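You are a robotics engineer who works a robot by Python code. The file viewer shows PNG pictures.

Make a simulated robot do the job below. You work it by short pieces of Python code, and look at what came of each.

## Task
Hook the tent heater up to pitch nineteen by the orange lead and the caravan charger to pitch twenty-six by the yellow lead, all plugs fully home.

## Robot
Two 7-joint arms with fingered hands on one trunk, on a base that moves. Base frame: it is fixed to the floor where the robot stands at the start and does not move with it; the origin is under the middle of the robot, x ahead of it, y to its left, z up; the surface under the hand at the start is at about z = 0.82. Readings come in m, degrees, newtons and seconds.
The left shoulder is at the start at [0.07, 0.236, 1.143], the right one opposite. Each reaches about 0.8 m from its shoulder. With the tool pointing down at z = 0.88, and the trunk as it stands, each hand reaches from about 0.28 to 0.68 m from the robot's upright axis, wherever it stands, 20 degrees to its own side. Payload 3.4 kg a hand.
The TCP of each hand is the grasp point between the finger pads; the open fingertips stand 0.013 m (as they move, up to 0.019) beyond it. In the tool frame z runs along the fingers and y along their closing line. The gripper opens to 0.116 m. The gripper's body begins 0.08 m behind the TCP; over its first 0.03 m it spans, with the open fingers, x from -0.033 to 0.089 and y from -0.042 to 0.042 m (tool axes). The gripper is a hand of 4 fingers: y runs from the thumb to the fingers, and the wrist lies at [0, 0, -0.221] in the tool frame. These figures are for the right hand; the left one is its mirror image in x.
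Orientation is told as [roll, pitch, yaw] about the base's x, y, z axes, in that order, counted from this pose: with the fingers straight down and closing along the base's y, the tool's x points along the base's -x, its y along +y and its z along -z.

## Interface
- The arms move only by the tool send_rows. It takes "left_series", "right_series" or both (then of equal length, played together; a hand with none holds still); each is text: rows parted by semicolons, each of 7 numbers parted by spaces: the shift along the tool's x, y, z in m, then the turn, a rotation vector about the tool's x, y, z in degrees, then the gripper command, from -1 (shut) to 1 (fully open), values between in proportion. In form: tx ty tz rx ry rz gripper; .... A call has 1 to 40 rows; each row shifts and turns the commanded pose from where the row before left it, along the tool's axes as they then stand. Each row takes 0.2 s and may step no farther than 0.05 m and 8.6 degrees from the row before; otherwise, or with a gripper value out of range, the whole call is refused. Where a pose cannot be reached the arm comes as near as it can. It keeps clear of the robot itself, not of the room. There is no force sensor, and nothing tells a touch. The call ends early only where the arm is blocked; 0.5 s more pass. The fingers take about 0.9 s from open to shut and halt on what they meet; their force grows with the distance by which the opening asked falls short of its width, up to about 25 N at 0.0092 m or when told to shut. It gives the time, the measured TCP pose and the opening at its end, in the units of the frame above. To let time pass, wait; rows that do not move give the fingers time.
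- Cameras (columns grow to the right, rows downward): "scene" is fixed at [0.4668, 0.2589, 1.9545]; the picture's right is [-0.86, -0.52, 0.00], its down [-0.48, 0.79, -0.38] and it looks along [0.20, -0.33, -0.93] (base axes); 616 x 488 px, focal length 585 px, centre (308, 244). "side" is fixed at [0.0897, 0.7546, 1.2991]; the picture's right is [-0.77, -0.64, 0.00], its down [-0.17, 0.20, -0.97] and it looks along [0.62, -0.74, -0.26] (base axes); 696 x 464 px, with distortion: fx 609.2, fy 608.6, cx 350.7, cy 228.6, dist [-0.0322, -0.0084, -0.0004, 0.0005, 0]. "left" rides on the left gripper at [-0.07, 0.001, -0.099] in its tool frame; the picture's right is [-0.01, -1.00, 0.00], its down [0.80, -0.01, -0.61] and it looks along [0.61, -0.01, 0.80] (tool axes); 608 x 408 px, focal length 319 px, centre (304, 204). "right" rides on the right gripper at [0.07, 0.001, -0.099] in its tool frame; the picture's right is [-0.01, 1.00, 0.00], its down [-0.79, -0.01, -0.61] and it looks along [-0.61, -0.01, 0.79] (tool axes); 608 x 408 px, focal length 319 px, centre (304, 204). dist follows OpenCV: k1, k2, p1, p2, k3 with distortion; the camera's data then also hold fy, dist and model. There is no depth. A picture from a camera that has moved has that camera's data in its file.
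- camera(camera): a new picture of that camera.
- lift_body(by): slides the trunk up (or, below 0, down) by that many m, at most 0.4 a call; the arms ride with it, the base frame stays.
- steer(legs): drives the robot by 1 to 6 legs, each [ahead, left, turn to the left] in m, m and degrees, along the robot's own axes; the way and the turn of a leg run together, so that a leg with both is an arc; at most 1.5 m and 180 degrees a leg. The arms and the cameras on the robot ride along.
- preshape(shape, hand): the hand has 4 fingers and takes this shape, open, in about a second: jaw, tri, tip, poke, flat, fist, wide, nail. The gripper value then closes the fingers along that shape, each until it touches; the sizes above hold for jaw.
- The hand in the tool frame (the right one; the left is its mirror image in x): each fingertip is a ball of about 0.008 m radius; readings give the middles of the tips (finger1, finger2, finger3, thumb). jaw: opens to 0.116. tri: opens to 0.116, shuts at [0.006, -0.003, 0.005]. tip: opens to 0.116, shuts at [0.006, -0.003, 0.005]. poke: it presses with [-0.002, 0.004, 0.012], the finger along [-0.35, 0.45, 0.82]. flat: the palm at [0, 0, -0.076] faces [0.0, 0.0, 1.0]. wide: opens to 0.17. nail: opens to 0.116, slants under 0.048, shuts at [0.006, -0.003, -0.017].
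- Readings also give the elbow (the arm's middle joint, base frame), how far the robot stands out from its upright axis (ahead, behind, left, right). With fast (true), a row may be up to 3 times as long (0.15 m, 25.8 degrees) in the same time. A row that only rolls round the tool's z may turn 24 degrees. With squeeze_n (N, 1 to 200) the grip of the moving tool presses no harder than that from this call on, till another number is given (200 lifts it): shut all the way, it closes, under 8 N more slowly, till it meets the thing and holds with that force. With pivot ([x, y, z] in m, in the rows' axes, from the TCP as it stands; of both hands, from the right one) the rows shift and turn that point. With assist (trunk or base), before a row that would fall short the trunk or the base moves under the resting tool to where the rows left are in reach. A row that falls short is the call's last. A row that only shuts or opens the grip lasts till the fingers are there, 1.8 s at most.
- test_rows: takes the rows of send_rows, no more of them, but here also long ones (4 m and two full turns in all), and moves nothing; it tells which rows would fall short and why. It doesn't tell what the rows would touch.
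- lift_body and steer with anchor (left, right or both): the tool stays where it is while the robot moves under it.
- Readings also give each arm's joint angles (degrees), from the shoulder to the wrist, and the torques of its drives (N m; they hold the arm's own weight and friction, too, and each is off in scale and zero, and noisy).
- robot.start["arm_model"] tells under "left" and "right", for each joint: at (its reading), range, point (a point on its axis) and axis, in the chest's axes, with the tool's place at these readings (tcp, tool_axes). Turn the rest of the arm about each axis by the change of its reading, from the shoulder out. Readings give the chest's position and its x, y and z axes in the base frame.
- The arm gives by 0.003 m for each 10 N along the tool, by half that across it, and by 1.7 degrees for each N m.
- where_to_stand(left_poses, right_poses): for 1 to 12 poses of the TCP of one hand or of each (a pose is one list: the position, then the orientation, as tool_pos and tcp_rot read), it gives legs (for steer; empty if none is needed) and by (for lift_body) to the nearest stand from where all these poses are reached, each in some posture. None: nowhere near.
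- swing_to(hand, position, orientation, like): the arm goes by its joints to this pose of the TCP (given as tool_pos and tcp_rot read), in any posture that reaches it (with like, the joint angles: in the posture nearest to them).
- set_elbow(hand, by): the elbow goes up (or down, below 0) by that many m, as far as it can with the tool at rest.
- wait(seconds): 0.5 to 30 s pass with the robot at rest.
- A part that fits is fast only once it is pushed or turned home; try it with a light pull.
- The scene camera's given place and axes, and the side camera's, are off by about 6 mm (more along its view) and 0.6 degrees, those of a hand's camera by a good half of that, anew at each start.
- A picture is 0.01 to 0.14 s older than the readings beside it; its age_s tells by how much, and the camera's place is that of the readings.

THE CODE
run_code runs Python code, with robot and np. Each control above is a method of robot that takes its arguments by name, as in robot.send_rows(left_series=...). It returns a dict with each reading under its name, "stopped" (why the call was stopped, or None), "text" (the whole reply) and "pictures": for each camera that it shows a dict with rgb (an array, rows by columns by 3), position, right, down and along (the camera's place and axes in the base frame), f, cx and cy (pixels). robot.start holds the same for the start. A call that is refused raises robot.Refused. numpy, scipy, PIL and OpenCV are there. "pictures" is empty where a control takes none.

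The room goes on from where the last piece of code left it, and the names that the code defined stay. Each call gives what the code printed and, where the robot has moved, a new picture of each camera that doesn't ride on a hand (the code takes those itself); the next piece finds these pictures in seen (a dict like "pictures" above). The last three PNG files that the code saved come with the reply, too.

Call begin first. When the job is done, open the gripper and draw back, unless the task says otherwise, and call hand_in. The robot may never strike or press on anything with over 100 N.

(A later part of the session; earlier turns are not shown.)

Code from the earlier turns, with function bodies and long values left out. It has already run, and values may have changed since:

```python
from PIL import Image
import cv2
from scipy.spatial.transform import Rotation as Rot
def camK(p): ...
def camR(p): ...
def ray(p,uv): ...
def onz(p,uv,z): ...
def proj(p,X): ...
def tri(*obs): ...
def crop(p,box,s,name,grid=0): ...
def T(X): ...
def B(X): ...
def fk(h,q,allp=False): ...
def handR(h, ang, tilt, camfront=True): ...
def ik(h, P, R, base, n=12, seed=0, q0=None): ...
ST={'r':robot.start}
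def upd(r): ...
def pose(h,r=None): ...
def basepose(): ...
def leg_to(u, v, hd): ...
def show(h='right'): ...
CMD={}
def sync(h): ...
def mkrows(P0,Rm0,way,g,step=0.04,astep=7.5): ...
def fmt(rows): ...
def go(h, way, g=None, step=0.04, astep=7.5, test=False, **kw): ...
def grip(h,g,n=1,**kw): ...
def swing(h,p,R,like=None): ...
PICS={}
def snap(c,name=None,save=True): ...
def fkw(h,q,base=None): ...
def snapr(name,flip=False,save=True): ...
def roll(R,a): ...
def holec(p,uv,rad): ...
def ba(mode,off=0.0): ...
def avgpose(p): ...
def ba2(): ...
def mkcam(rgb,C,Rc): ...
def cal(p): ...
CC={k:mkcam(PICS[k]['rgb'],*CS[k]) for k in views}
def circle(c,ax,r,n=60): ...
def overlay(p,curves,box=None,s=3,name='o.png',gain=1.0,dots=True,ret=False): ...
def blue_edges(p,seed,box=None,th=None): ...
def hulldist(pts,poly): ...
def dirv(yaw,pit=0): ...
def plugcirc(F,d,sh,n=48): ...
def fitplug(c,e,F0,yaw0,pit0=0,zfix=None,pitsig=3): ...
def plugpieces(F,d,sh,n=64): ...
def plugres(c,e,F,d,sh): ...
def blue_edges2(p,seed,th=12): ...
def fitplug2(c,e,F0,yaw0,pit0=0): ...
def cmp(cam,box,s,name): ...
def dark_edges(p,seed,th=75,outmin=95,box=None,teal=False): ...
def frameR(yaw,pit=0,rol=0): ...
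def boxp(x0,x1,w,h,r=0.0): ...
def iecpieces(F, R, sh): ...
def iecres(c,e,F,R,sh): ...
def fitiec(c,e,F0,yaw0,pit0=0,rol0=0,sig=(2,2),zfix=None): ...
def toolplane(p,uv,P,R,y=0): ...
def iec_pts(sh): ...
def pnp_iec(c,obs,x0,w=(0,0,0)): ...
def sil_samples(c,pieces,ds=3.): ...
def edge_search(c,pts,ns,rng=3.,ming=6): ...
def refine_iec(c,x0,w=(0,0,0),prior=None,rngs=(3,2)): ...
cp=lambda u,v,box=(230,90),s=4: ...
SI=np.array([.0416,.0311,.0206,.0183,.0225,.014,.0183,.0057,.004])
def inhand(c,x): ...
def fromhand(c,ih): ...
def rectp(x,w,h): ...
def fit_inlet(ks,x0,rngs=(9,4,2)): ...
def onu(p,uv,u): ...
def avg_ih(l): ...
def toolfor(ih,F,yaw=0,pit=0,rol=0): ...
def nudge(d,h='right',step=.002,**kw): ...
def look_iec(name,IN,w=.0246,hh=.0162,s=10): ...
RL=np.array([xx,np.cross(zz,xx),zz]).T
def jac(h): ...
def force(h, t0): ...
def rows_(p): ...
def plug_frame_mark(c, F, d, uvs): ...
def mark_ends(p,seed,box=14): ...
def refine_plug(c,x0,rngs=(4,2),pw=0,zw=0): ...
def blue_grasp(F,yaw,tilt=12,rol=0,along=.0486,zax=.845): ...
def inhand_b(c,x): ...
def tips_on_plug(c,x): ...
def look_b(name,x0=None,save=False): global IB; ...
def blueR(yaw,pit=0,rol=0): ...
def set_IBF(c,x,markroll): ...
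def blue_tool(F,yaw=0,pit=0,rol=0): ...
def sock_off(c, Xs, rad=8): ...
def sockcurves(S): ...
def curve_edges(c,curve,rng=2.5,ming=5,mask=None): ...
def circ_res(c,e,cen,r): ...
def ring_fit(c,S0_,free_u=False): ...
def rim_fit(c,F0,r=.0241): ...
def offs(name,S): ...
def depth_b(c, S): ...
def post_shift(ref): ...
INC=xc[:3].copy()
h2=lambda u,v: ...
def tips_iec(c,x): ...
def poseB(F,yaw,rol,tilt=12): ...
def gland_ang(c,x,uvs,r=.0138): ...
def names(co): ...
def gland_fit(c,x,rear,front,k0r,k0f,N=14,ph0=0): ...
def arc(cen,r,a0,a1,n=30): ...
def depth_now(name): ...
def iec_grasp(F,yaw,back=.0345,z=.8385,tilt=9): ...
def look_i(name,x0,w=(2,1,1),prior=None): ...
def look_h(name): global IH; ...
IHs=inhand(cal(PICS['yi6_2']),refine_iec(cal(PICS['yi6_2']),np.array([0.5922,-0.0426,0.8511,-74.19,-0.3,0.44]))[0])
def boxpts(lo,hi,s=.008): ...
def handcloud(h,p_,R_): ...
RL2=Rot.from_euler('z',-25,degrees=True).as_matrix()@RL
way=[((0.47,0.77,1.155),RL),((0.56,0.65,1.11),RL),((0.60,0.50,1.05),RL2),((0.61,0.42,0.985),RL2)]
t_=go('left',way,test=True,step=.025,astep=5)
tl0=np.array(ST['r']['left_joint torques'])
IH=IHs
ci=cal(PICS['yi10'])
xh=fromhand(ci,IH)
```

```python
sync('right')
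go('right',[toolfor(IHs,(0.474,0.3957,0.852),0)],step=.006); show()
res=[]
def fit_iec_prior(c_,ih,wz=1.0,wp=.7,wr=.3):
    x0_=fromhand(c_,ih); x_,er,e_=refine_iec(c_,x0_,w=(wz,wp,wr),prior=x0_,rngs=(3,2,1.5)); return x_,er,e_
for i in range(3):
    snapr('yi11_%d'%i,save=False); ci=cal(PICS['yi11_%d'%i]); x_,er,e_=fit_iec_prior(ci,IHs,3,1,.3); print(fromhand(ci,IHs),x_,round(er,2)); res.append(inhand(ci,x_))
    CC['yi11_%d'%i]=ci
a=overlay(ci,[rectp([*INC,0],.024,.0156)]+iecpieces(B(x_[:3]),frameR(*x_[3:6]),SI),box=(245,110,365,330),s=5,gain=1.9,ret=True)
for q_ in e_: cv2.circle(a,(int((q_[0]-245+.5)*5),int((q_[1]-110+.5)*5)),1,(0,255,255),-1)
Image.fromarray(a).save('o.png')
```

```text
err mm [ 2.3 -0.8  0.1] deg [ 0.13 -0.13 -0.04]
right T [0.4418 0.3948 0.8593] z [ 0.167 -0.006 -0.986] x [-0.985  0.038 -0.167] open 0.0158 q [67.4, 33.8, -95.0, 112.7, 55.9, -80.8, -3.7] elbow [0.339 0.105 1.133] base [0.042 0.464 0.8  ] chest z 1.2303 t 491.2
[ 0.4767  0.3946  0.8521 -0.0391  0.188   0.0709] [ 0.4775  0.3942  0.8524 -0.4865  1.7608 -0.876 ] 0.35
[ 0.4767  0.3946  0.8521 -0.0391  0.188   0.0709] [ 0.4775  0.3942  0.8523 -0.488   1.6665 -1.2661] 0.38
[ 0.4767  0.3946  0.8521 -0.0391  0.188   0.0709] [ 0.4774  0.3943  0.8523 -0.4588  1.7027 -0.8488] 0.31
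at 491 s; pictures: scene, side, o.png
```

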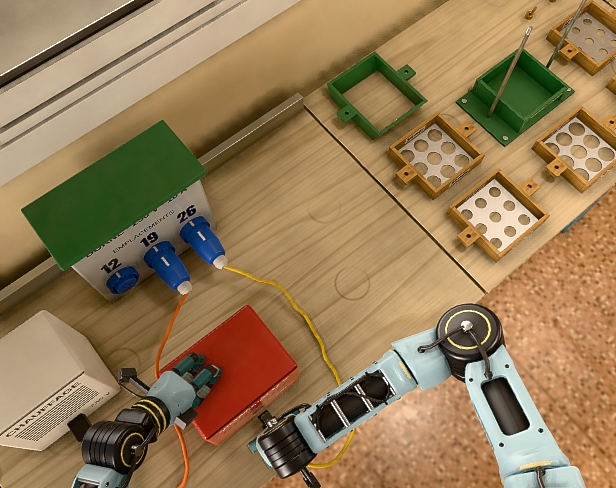

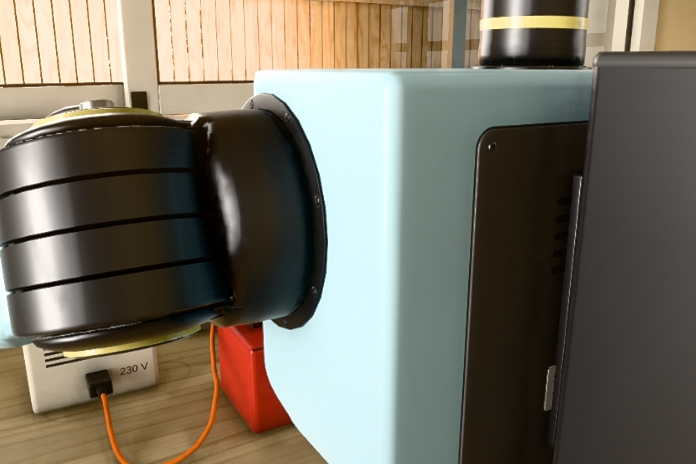

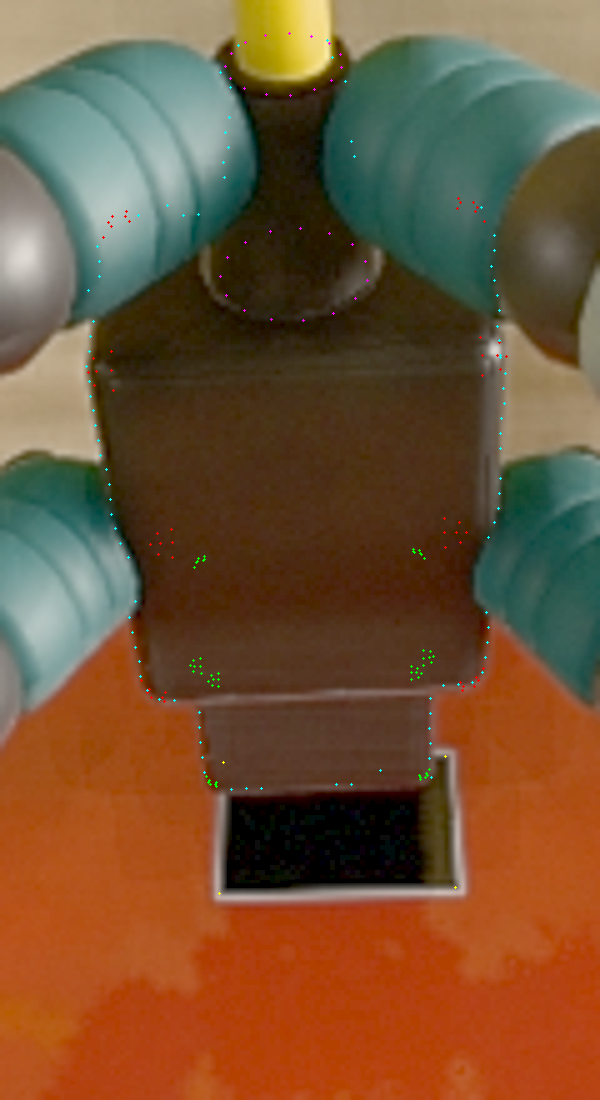

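```python
IH=avg_ih(res); IHs2=IH
off=T(pose('right')[0]-CMD['right'][0]); print(off)
Pt,Rt=toolfor(IH,(0.4825,0.396,0.8587),-0.3)
go('right',[(Pt-np.array([.0015,-.0005,0]),Rt)],step=.003); show()
tr0=np.array(ST['r']['right_joint torques'])
def inlet_off(name):
    snapr(name,save=False); c_=cal(PICS[name]); x_=fromhand(c_,IH); nose=T(B(x_[:3])+.0183*dirv(x_[3],x_[4]))
    print(name,'F',x_.round(4),'nose',nose.round(4),'force',force('right',tr0))
    a=overlay(c_,[rectp([*INC,0],.024,.0156)]+[iecpieces(B(x_[:3]),frameR(*x_[3:6]),SI)[1]],box=(270,235,350,295),s=12,gain=1.9,ret=True)
    return a,c_,x_
a,ci,x_=inlet_off('yi12'); Image.fromarray(a).save('o.png')
```

```text
[ 0.0023 -0.0008  0.0001]
err mm [ 2.4 -0.1  1.2] deg [ 0.1  -0.18 -0.15]
right T [0.4483 0.3965 0.8678] z [ 0.141  0.012 -0.99 ] x [-0.989  0.04  -0.141] open 0.0158 q [68.0, 34.1, -93.3, 111.2, 59.2, -80.4, -6.3] elbow [0.34  0.104 1.139] base [0.042 0.464 0.8  ] chest z 1.2303 t 492.3
yi12 F [ 0.4836  0.3953  0.8592 -0.457   0.1586  0.1472] nose [0.5019 0.3952 0.8593] force [0. 0. 0.]
at 492 s; pictures: scene, side, o.png
```

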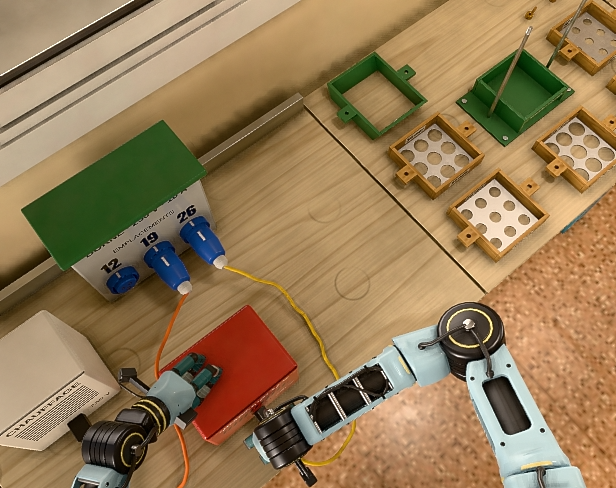

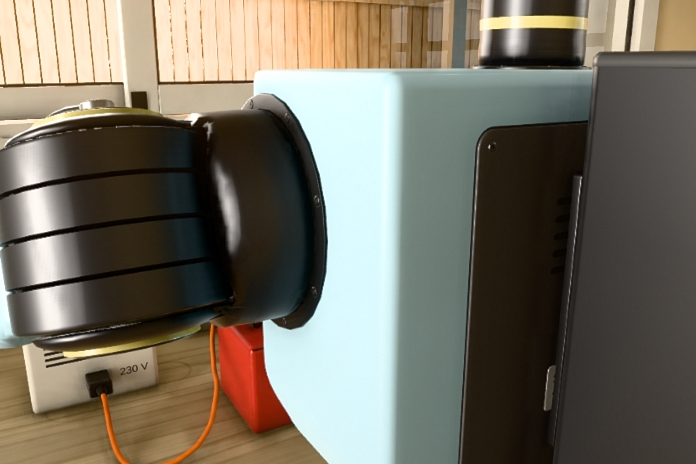

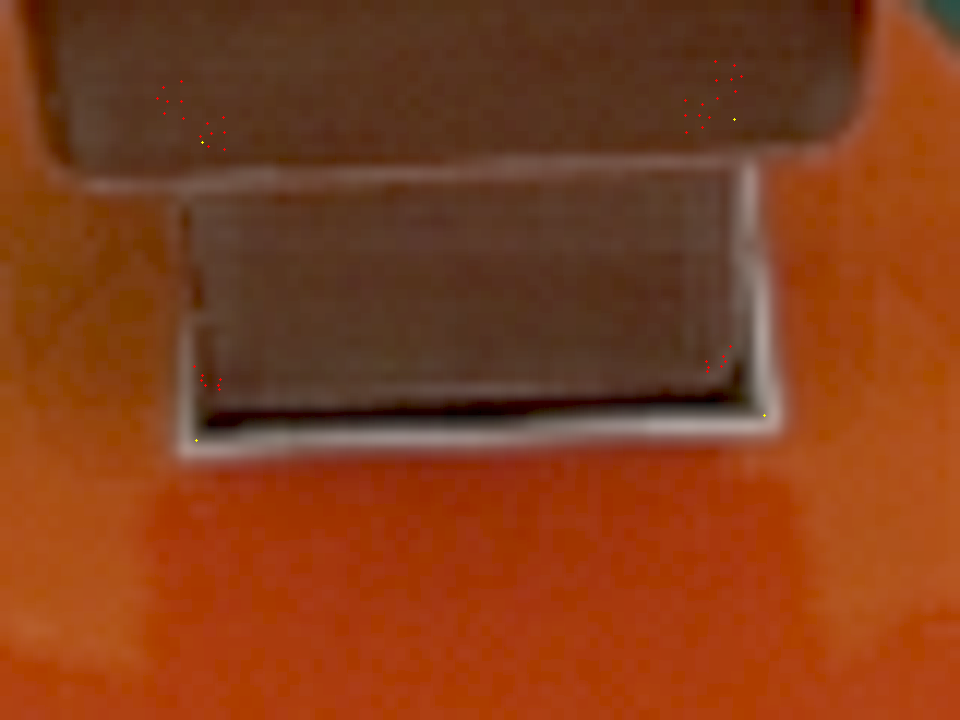

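```python
ims=[]
nudge([1.0,0.45,-0.8]); a,ci,x_=inlet_off('yi13'); ims.append(a)
for k in range(3):
    nudge([2,0,0]); a,ci,x_=inlet_off('yi13_%d'%k); ims.append(a)
    if force('right',tr0)[0]>4: break
while len(ims)<4: ims.append(ims[-1]*0)
Image.fromarray(np.vstack([np.hstack(ims[:2]),np.hstack(ims[2:])])).resize((1280,960)).save('o.png')
```

```text
err mm [3.2 0.6 0.5] deg [ 0.1  -0.08 -0.15]
yi13 F [ 0.4855  0.396   0.8577 -0.4811  0.1524  0.1143] nose [0.5038 0.3959 0.8577] force [-0.1  0.2  0.1]
err mm [ 3.  -1.2  2. ] deg [ 0.1  -0.08 -0.15]
yi13_0 F [ 0.4873  0.3955  0.8594 -0.5097  0.096   0.1406] nose [0.5056 0.3953 0.8594] force [-0.   0.2  0.1]
err mm [ 3.3 -0.2  1.6] deg [ 0.1  -0.08 -0.15]
yi13_1 F [ 0.4894  0.3968  0.8589 -0.5242  0.0961  0.1322] nose [0.5077 0.3966 0.859 ] force [0.7 1.2 0.7]
err mm [ 3.  -0.5  0.2] deg [ 0.21  0.01 -0.23]
yi13_2 F [ 0.4912  0.3959  0.8578 -0.4976 -0.0296  0.1589] nose [0.5095 0.3958 0.8578] force [2.8 0.7 1.1]
at 494 s; pictures: scene, side, o.png
```

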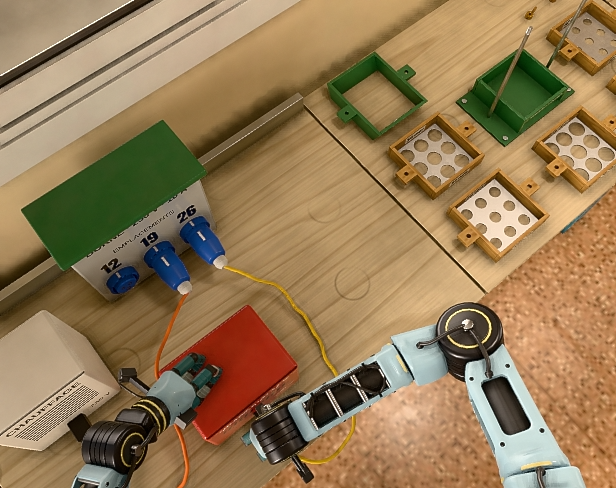

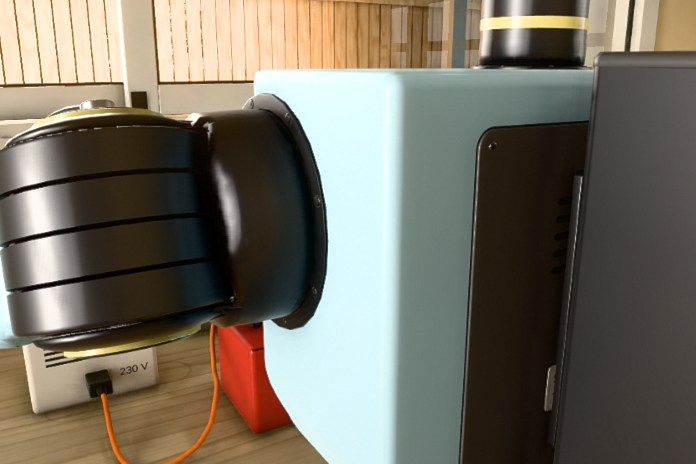

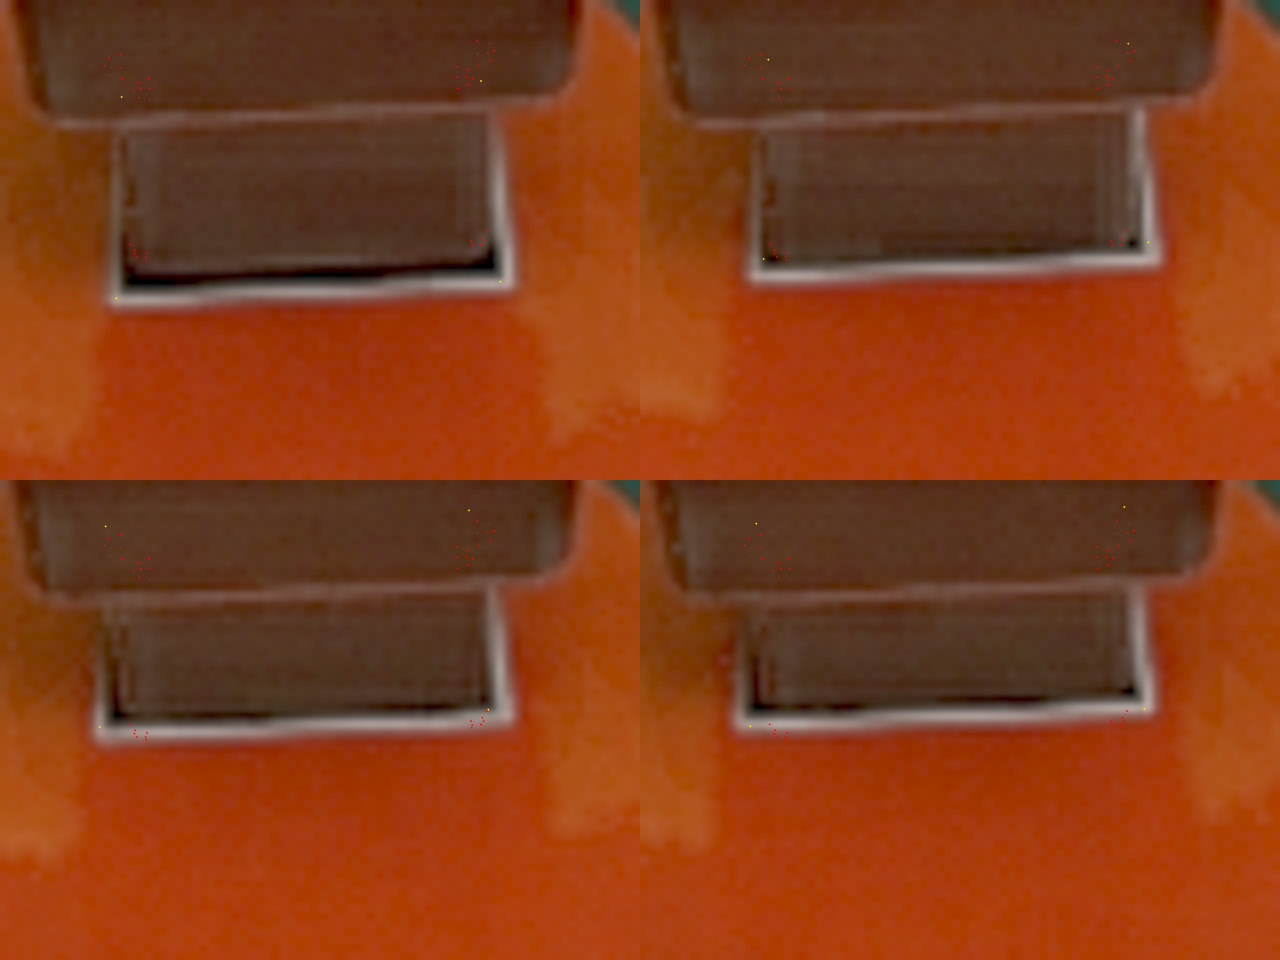

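```python
ims=[]
for k in range(4):
    nudge([2,0,0]); a,ci,x_=inlet_off('yi14_%d'%k); ims.append(a); print('  left',force('left',tl0),T(pose('left')[0]).round(4))
    if force('right',tr0)[0]>10: break
while len(ims)<4: ims.append(ims[-1]*0)
Image.fromarray(np.vstack([np.hstack(ims[:2]),np.hstack(ims[2:])])).resize((1280,960)).save('o.png')
```

```text
err mm [ 2.  -2.3  0.6] deg [ 0.21  0.01 -0.13]
yi14_0 F [ 0.492   0.3952  0.8587 -0.4978 -0.0448  0.2007] nose [0.5103 0.395  0.8587] force [5.5 1.  0.1]
  left [  1.1  -3.  -18.8] [0.5991 0.422  0.9619]
err mm [ 2.1 -0.7  1.8] deg [ 0.21  0.01 -0.23]
yi14_1 F [ 0.4946  0.3958  0.8595 -0.5443 -0.0189  0.1992] nose [0.5129 0.3957 0.8595] force [4.2 0.7 1. ]
  left [  2.1  -3.  -19.4] [0.5991 0.422  0.9619]
err mm [2.7 0.3 1.9] deg [ 0.11  0.02 -0.25]
yi14_2 F [ 0.4967  0.3965  0.8594 -0.539  -0.0237  0.114 ] nose [0.515  0.3963 0.8594] force [3.9 0.1 2. ]
  left [  1.5  -1.5 -18.2] [0.5991 0.422  0.9619]
err mm [ 1.4 -0.4  0.6] deg [ 0.21  0.11 -0.23]
yi14_3 F [ 0.4972  0.3961  0.8579 -0.5006 -0.0908  0.1978] nose [0.5155 0.3959 0.8578] force [ 7.1 -0.5 -1.1]
  left [  1.   -3.2 -19. ] [0.5991 0.422  0.9619]
at 497 s; pictures: scene, side, o.png
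```

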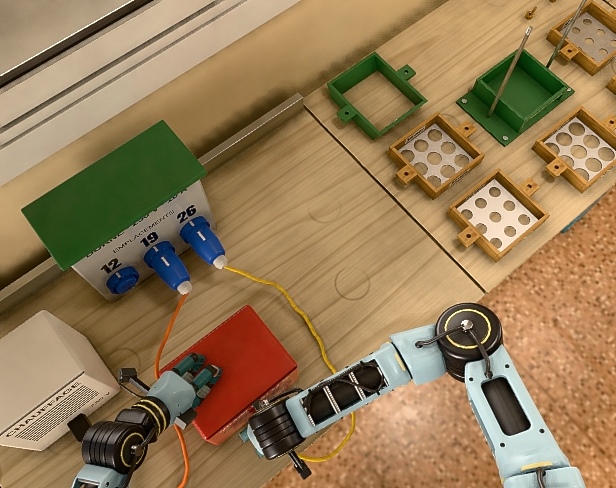

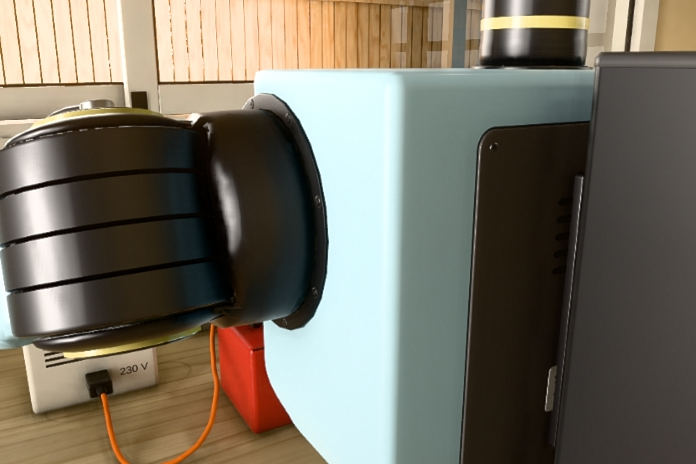

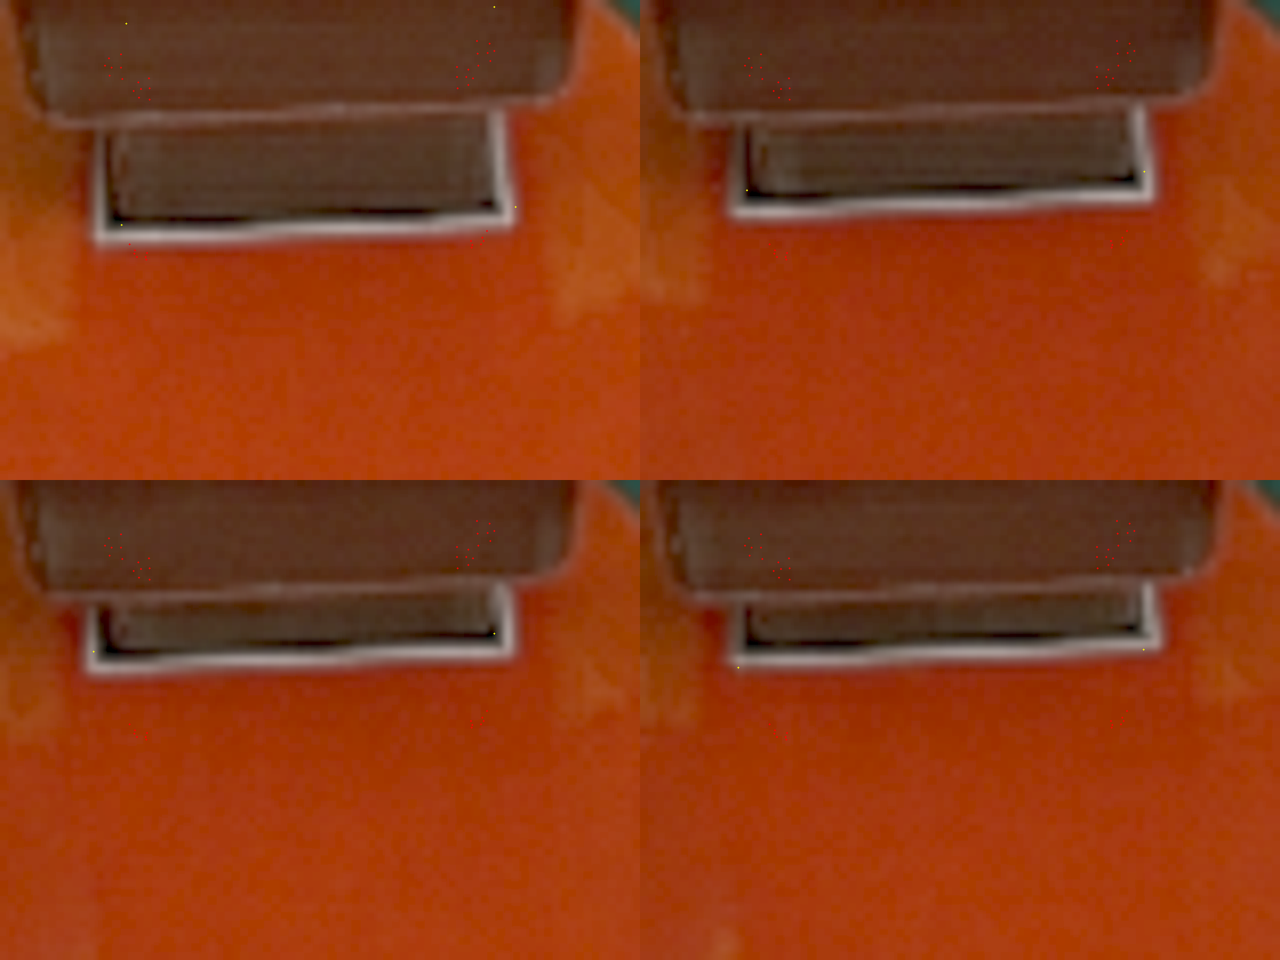

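```python
ims=[]; sc_c=snap('scene')
def charger_shift():
    p_=snap('scene'); g_=lambda p: p['rgb'][300:375,230:310].astype(np.float32).mean(2)
    return np.round(cv2.phaseCorrelate(g_(sc_c),g_(p_))[0],2)
for k in range(8):
    nudge([2,0,0]); a,ci,x_=inlet_off('yi15_%d'%k); ims.append(a); print('  left',force('left',tl0),'charger px',charger_shift(),'tips',ST['r']['right_fingertips'][0])
    if force('right',tr0)[0]>23: break
while len(ims)<8: ims.append(ims[-1]*0)
Image.fromarray(np.vstack([np.hstack(ims[:4]),np.hstack(ims[4:])])).resize((1600,600)).save('o.png'); snapr('yi15')
```

```text
err mm [-0.6 -1.   1. ] deg [-0.08  0.33 -0.07]
yi15_0 F [ 0.4979  0.396   0.8587 -0.3584 -0.2253 -0.0466] nose [0.5162 0.3958 0.8586] force [11.3 -0.   0.1]
  left [ -0.3  -3.2 -18.3] charger px [-0.02  0.67] tips [0.0189, 0.0098, 0.0024]
err mm [-2.2 -1.1  1. ] deg [-0.29  0.13  0.1 ]
yi15_1 F [ 0.4983  0.3959  0.8587 -0.2316 -0.1266 -0.1979] nose [0.5166 0.3959 0.8587] force [14.   0.3 -0.1]
  left [ -2.2  -3.3 -17.5] charger px [0.08 0.7 ] tips [0.0189, 0.0098, 0.0024]
err mm [-2.2 -1.2  2.7] deg [-0.08  0.33  0.13]
yi15_2 F [ 0.4995  0.3953  0.8595 -0.2193 -0.2832 -0.1216] nose [0.5178 0.3952 0.8594] force [16.6  0.1  2. ]
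  left [ -2.5  -2.6 -16.9] charger px [-0.01  0.68] tips [0.0189, 0.0098, 0.0024]
err mm [-0.7 -0.9  1.6] deg [-0.18  0.23 -0.09]
yi15_3 F [ 0.5037  0.3951  0.859  -0.3338 -0.2644 -0.1574] nose [0.522  0.395  0.8589] force [13.5 -0.5  1.6]
  left [ -1.   -1.3 -17.2] charger px [-0.07  0.69] tips [0.0189, 0.0098, 0.0024]
err mm [-2.4 -1.1  0.9] deg [-0.18  0.23 -0.09]
yi15_4 F [ 0.5042  0.3955  0.8588 -0.2706 -0.2765 -0.1895] nose [0.5225 0.3954 0.8587] force [17.5 -0.1  0.4]
  left [ -3.6  -2.9 -16.7] charger px [-0.07  0.64] tips [0.0189, 0.0098, 0.0024]
err mm [-3.1 -1.8  1.8] deg [-0.18  0.33 -0.09]
yi15_5 F [ 0.5053  0.3951  0.8587 -0.3227 -0.39   -0.2126] nose [0.5236 0.395  0.8586] force [18.1  0.7  0.2]
  left [ -3.9  -2.4 -16.7] charger px [-0.39  0.28] tips [0.0189, 0.0098, 0.0024]
err mm [-3.5 -1.9  1.3] deg [-0.27  0.43  0.1 ]
yi15_6 F [ 0.5061  0.3952  0.859  -0.2001 -0.4634 -0.2584] nose [0.5244 0.3951 0.8588] force [20.4  1.6 -1.9]
  left [ -5.6  -0.9 -14.8] charger px [-0.31  0.21] tips [0.0189, 0.0098, 0.0024]
err mm [-2.3 -1.   3.4] deg [-0.27  0.53  0.1 ]
yi15_7 F [ 0.5088  0.3957  0.8598 -0.1759 -0.4774 -0.2464] nose [0.5271 0.3956 0.8596] force [20.9  3.2 -2.7]
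  left [ -4.5  -2.5 -16. ] charger px [-0.62  0.  ] tips [0.0189, 0.0098, 0.0024]
at 501 s; pictures: scene, side, o.png, yi15.png
```

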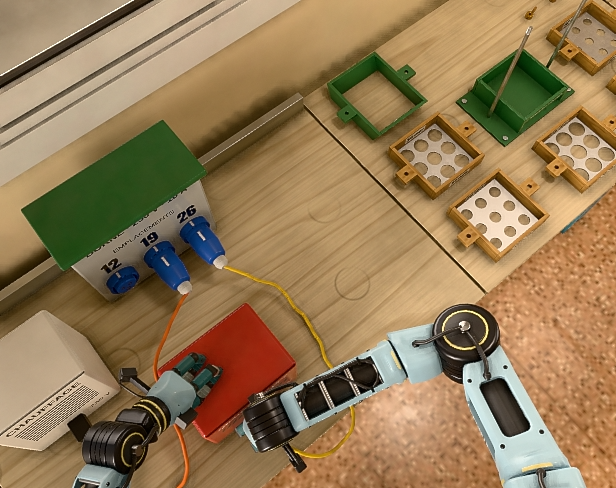

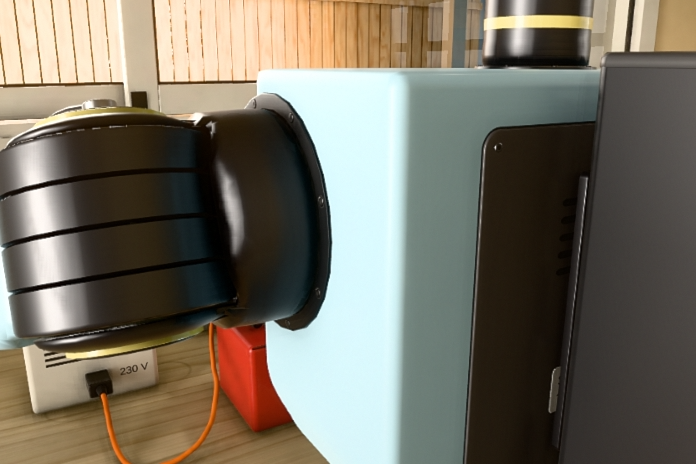

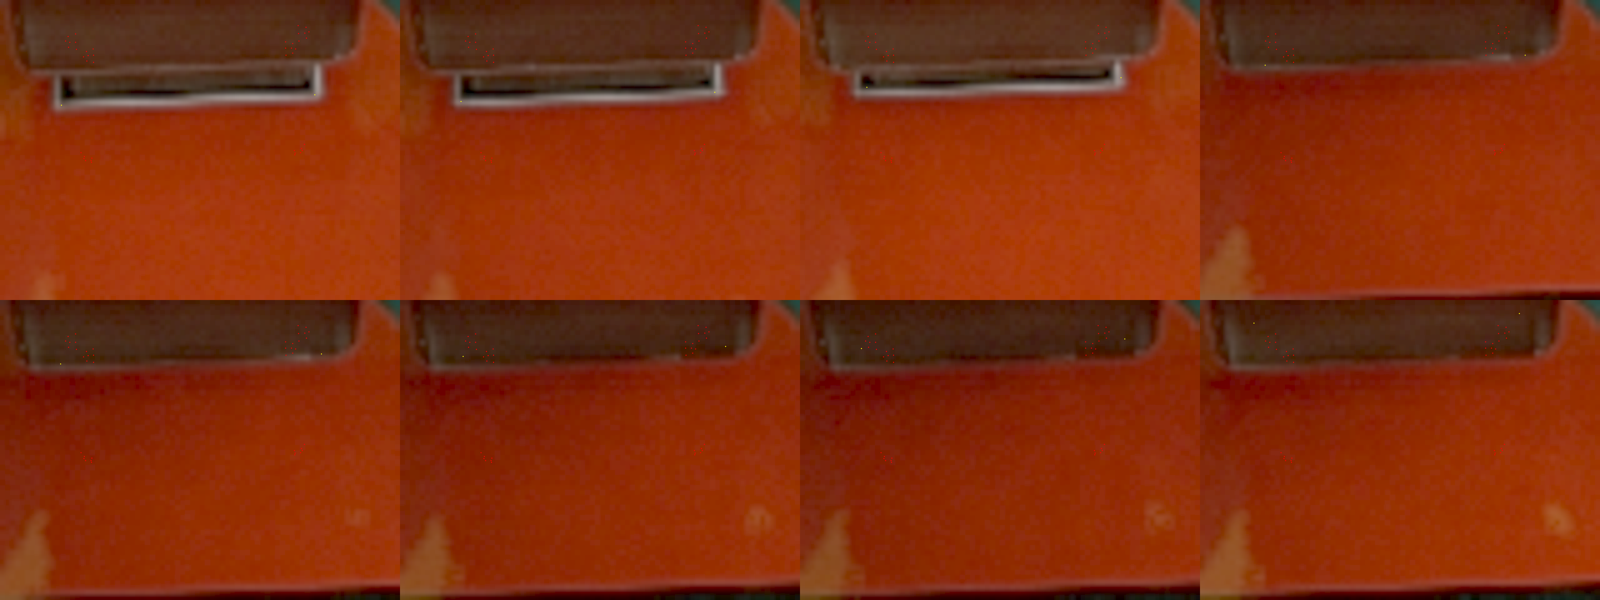

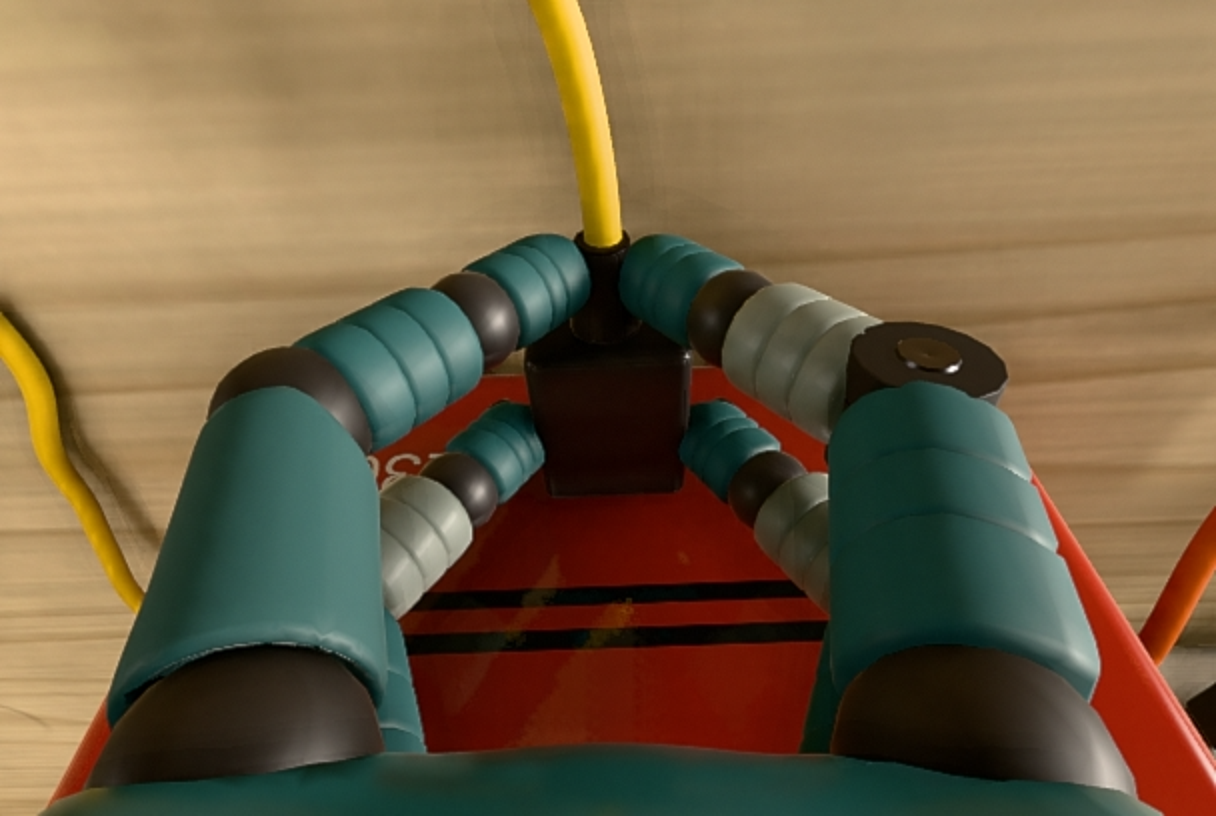

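```python
ims=[]
nudge([-6,0,0],step=.003); a,ci,x_=inlet_off('yi16'); ims.append(a)
for k in range(7):
    nudge([-1.5,0,0]); a,ci,x_=inlet_off('yi16_%d'%k); ims.append(a); print('  left',force('left',tl0),'charger px',charger_shift())
    if force('right',tr0)[0]<-6.5: break
while len(ims)<8: ims.append(ims[-1]*0)
Image.fromarray(np.vstack([np.hstack(ims[:4]),np.hstack(ims[4:])])).resize((1600,600)).save('o.png')
```

```text
err mm [ 2.4 -0.2  2.1] deg [-0.19  0.13  0.01]
yi16 F [ 0.5083  0.3957  0.8591 -0.2941 -0.1041 -0.2149] nose [0.5266 0.3956 0.8591] force [ 7.4  2.  -3. ]
err mm [ 3.7 -0.2  2. ] deg [-0.28  0.13 -0.1 ]
yi16_0 F [ 0.5081  0.3957  0.859  -0.3796 -0.0426 -0.2611] nose [0.5264 0.3956 0.859 ] force [ 3.8  2.8 -2.9]
  left [  1.2  -1.  -17.8] charger px [-0.58 -0.05]
err mm [ 5.  -0.2  1.8] deg [-0.29  0.03 -0.1 ]
yi16_1 F [ 0.508   0.3955  0.859  -0.4087  0.0336 -0.2361] nose [0.5263 0.3953 0.859 ] force [ 0.3  2.3 -3.4]
  left [  2.2  -1.1 -18.4] charger px [-0.49 -0.06]
err mm [ 6.3 -0.   1.7] deg [-0.2  -0.27 -0.19]
yi16_2 F [ 0.5078  0.3956  0.8591 -0.4826  0.2362 -0.1848] nose [0.5261 0.3954 0.8591] force [-2.5  3.1 -3.4]
  left [  3.3  -1.9 -19.3] charger px [-0.48 -0.  ]
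err mm [ 7.8 -1.6  1.1] deg [-0.21 -0.37 -0.19]
yi16_3 F [ 0.5074  0.3951  0.859  -0.5518  0.3143 -0.1891] nose [0.5257 0.395  0.8591] force [-6.2  2.5 -1.4]
  left [  4.6  -1.8 -20. ] charger px [-0.42 -0.03]
err mm [ 9.  -1.6  1. ] deg [-0.11 -0.47 -0.37]
yi16_4 F [ 0.5076  0.3948  0.8585 -0.6303  0.4754 -0.0877] nose [0.5259 0.3946 0.8587] force [-12.    0.3  -0.4]
  left [  5.4  -1.4 -20.3] charger px [-0.49 -0.03]
at 504 s; pictures: scene, side, o.png
```

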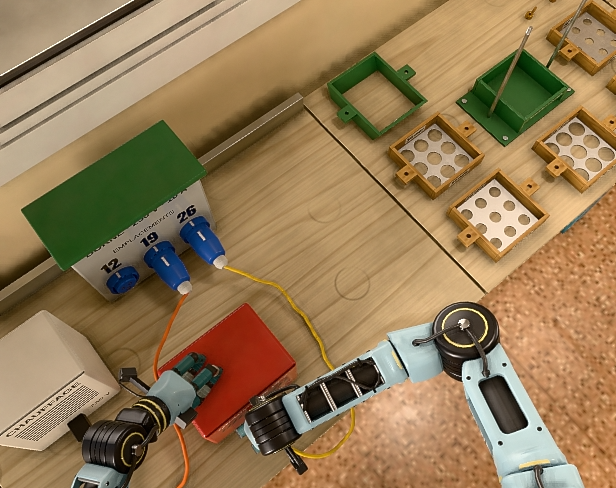

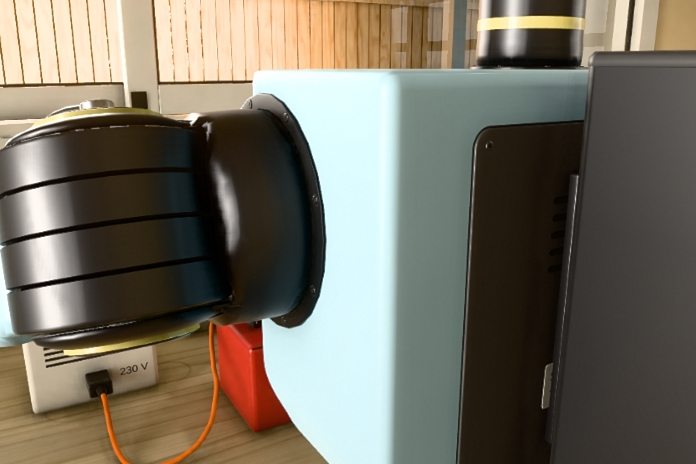

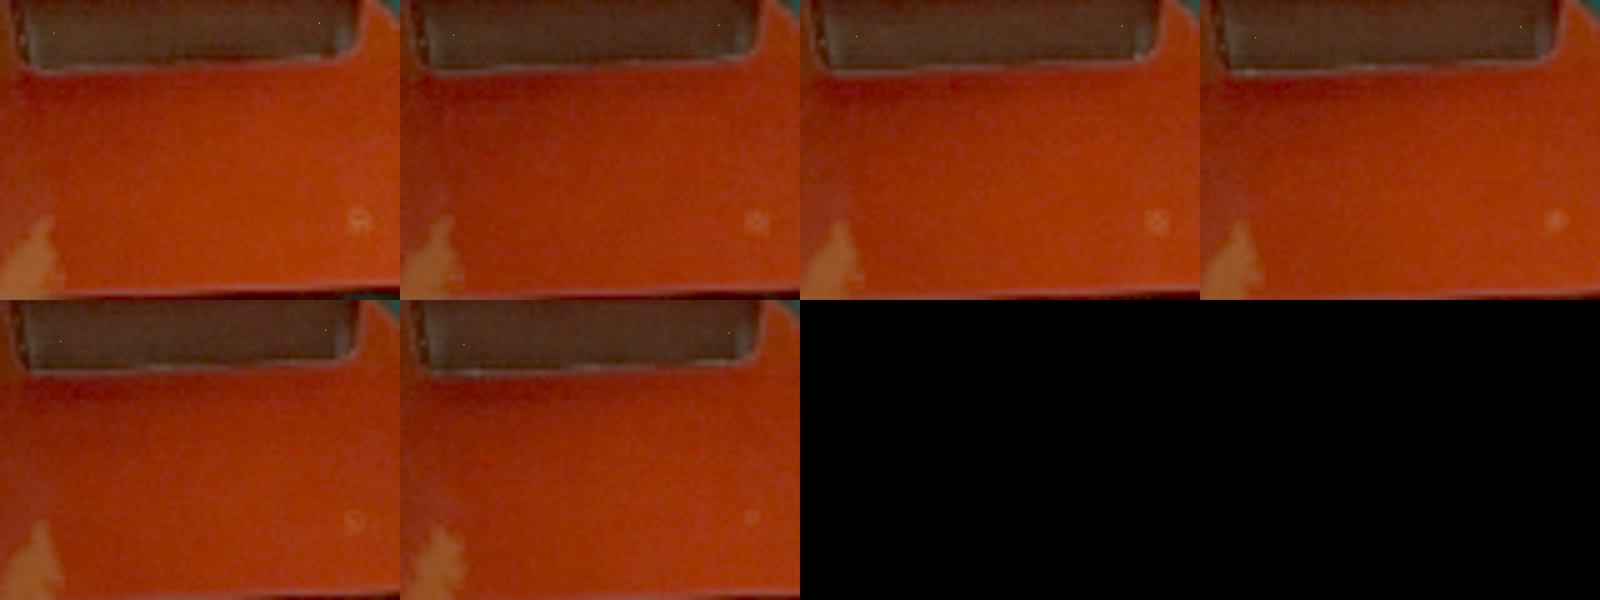

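```python
nudge([10.5,0,0.5],step=.003); a,ci,x_=inlet_off('yi17')
nudge([-4.5,-0.5,0.5],step=.003); a,ci,x_=inlet_off('yi18')
grip('right',-0.05,3)
nudge([-8,0,12],step=.006); snapr('yi19')
nudge([-15,0,50],step=.015)
nudge([0,0,15],'left',step=.005)
sync('left'); go('left',[((0.60,0.44,1.02),None)],step=.015)
show('right'); show('left'); snapr('yi20')
```

```text
err mm [-0.8 -1.3  0.5] deg [-0.18  0.23 -0.09]
yi17 F [ 0.5085  0.3953  0.859  -0.4509 -0.2026 -0.1732] nose [0.5268 0.3952 0.8589] force [14.8  3.2 -0.7]
err mm [ 3.3 -0.8  0.2] deg [-0.19  0.03 -0.19]
yi18 F [ 0.5081  0.3954  0.8589 -0.4746 -0.0078 -0.1555] nose [0.5264 0.3952 0.8589] force [2.6 0.8 1.1]
opening 0.0553 [[0.0188, 0.036, 0.0052], [-0.019, 0.0359, 0.0051], [-0.0191, -0.0354, 0.0042], [0.019, -0.0347, 0.0038]]
err mm [ 2.9 -1.1  0.9] deg [-0.2  -0.27 -0.09]
err mm [ 2.2 -1.   1.4] deg [-0.11 -0.37 -0.07]
err mm [ 3.3  2.7 -1.4] deg [0.16 0.04 0.29]
err mm [-0.9  0.6  0.4] deg [ 0.   0.  -0.1]
right T [0.4501 0.3949 0.928 ] z [ 0.14   0.007 -0.99 ] x [-0.989  0.04  -0.139] open 0.0553 q [73.3, 35.4, -88.5, 116.2, 66.1, -87.1, -5.6] elbow [0.347 0.099 1.164] base [0.042 0.464 0.8  ] chest z 1.2309 t 512.1
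left T [0.5991 0.4406 1.0204] z [ 0.192 -0.725 -0.661] x [-0.967 -0.255 -0.   ] open 0.0 q [75.5, 31.7, -81.4, 85.9, -78.7, 46.1, -32.6] elbow [0.344 0.824 1.173] base [0.042 0.464 0.8  ] chest z 1.2309 t 512.1
at 512 s; pictures: scene, side, yi19.png, yi20.png
```

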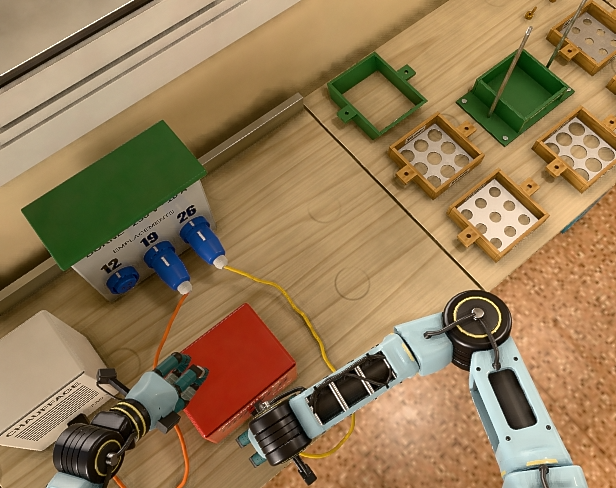

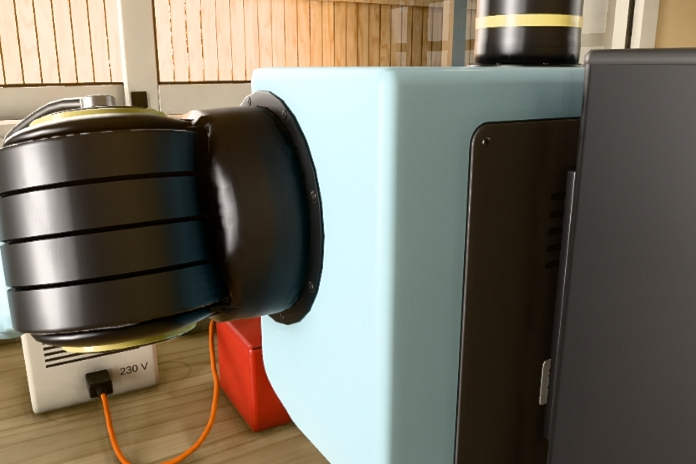

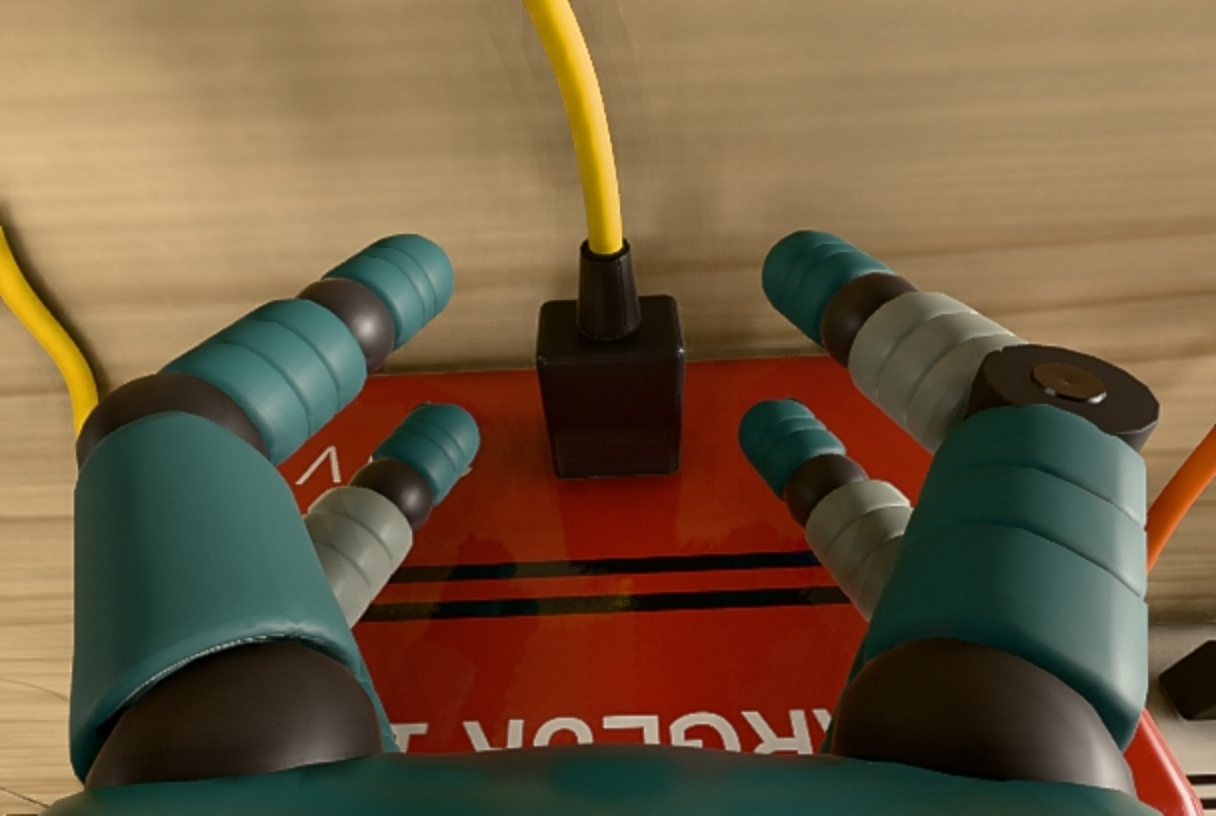

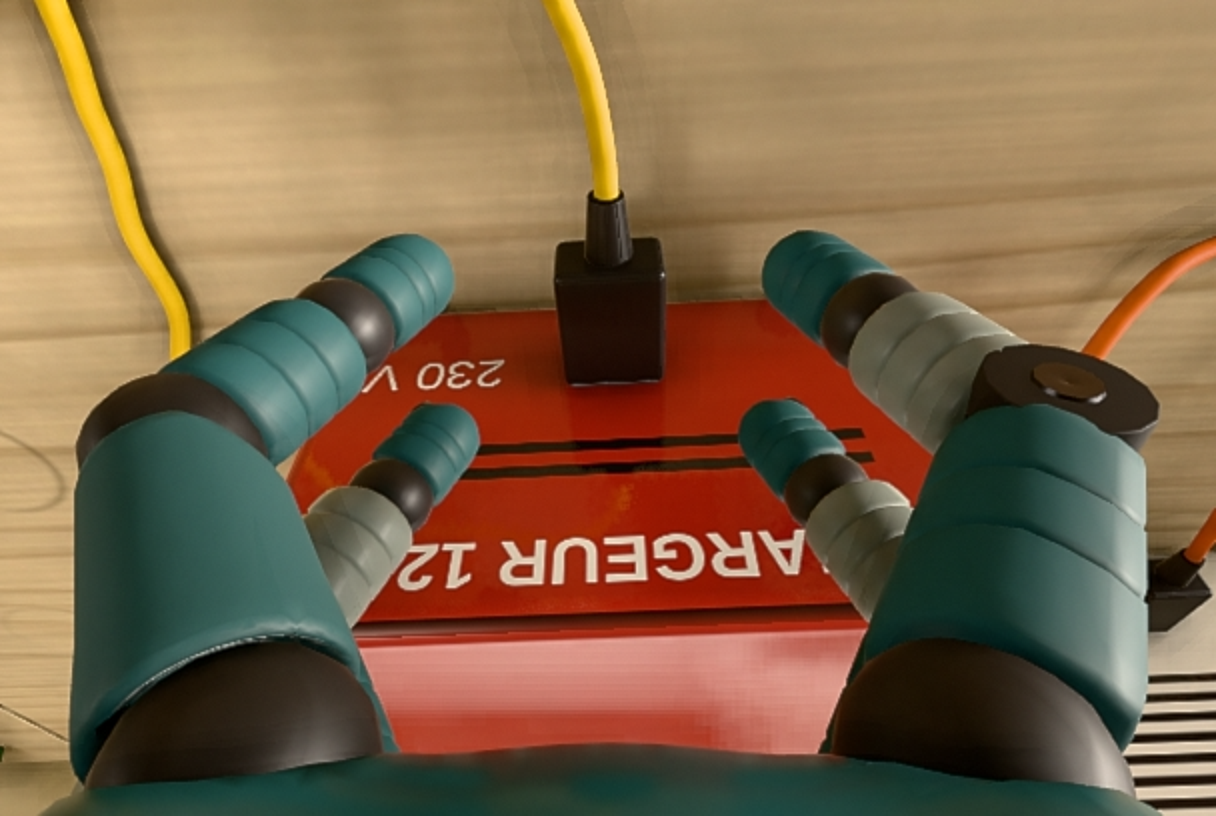

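```python
sync('right')
way=[((0.44,0.39,1.0),None),((0.46,0.18,1.08),handR('right',-20,9,False))]
t_=go('right',way,test=True); print(t_)
if t_.startswith('every'): go('right',way,g=0.6)
RL3=Rot.from_euler('z',-14,degrees=True).as_matrix()@RL
cam_off=T(RL3@np.array([-.07,.001,-.099])); Pl=np.array([0.503,0.58,1.06])-cam_off; print(Pl)
way=[((0.56,0.47,1.03),RL3),(Pl,RL3)]
t_=go('left',way,test=True); print(t_)
if t_.startswith('every'): go('left',way,g=0.5,step=.02)
show('left'); pl=snap('left','lc2'); print(T(pl['position']))
u_,v_=proj(pl,B((0.49,0.3957,0.859))).astype(int); print(u_,v_)
crop(pl,(u_-60,max(0,v_-60),u_+60,v_+60),8,'o.png')
```

```text
every row is in reach
right fingertips at the last pose, as now bent (base frame): [[0.503, 0.052, 1.073], [0.532, 0.028, 1.079], [0.485, -0.027, 1.08], [0.457, -0.002, 1.074]]
err mm [ 1.1 -2.5  0.6] deg [0.53 0.02 0.18]
[0.4723 0.482  0.9955]
every row is in reach
left fingertips at the last pose, as now bent (base frame): [[0.628, 0.292, 0.989], [0.59, 0.289, 0.991], [0.591, 0.282, 0.997], [0.628, 0.287, 0.996]]
err mm [ 0.9 -1.1 -0.7] deg [-0.22 -0.33  0.29]
left T [0.4732 0.481  0.9948] z [ 0.332 -0.679 -0.655] x [-0.9   -0.437 -0.003] open 0.0866 q [72.0, 54.4, -89.7, 126.1, -116.8, 36.3, 12.7] elbow [0.275 0.908 1.178] base [0.042 0.464 0.8  ] chest z 1.2337 t 516.5
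[0.5038 0.5774 1.0597]
243 104
at 516 s; pictures: scene, side, lc2.png, o.png
```

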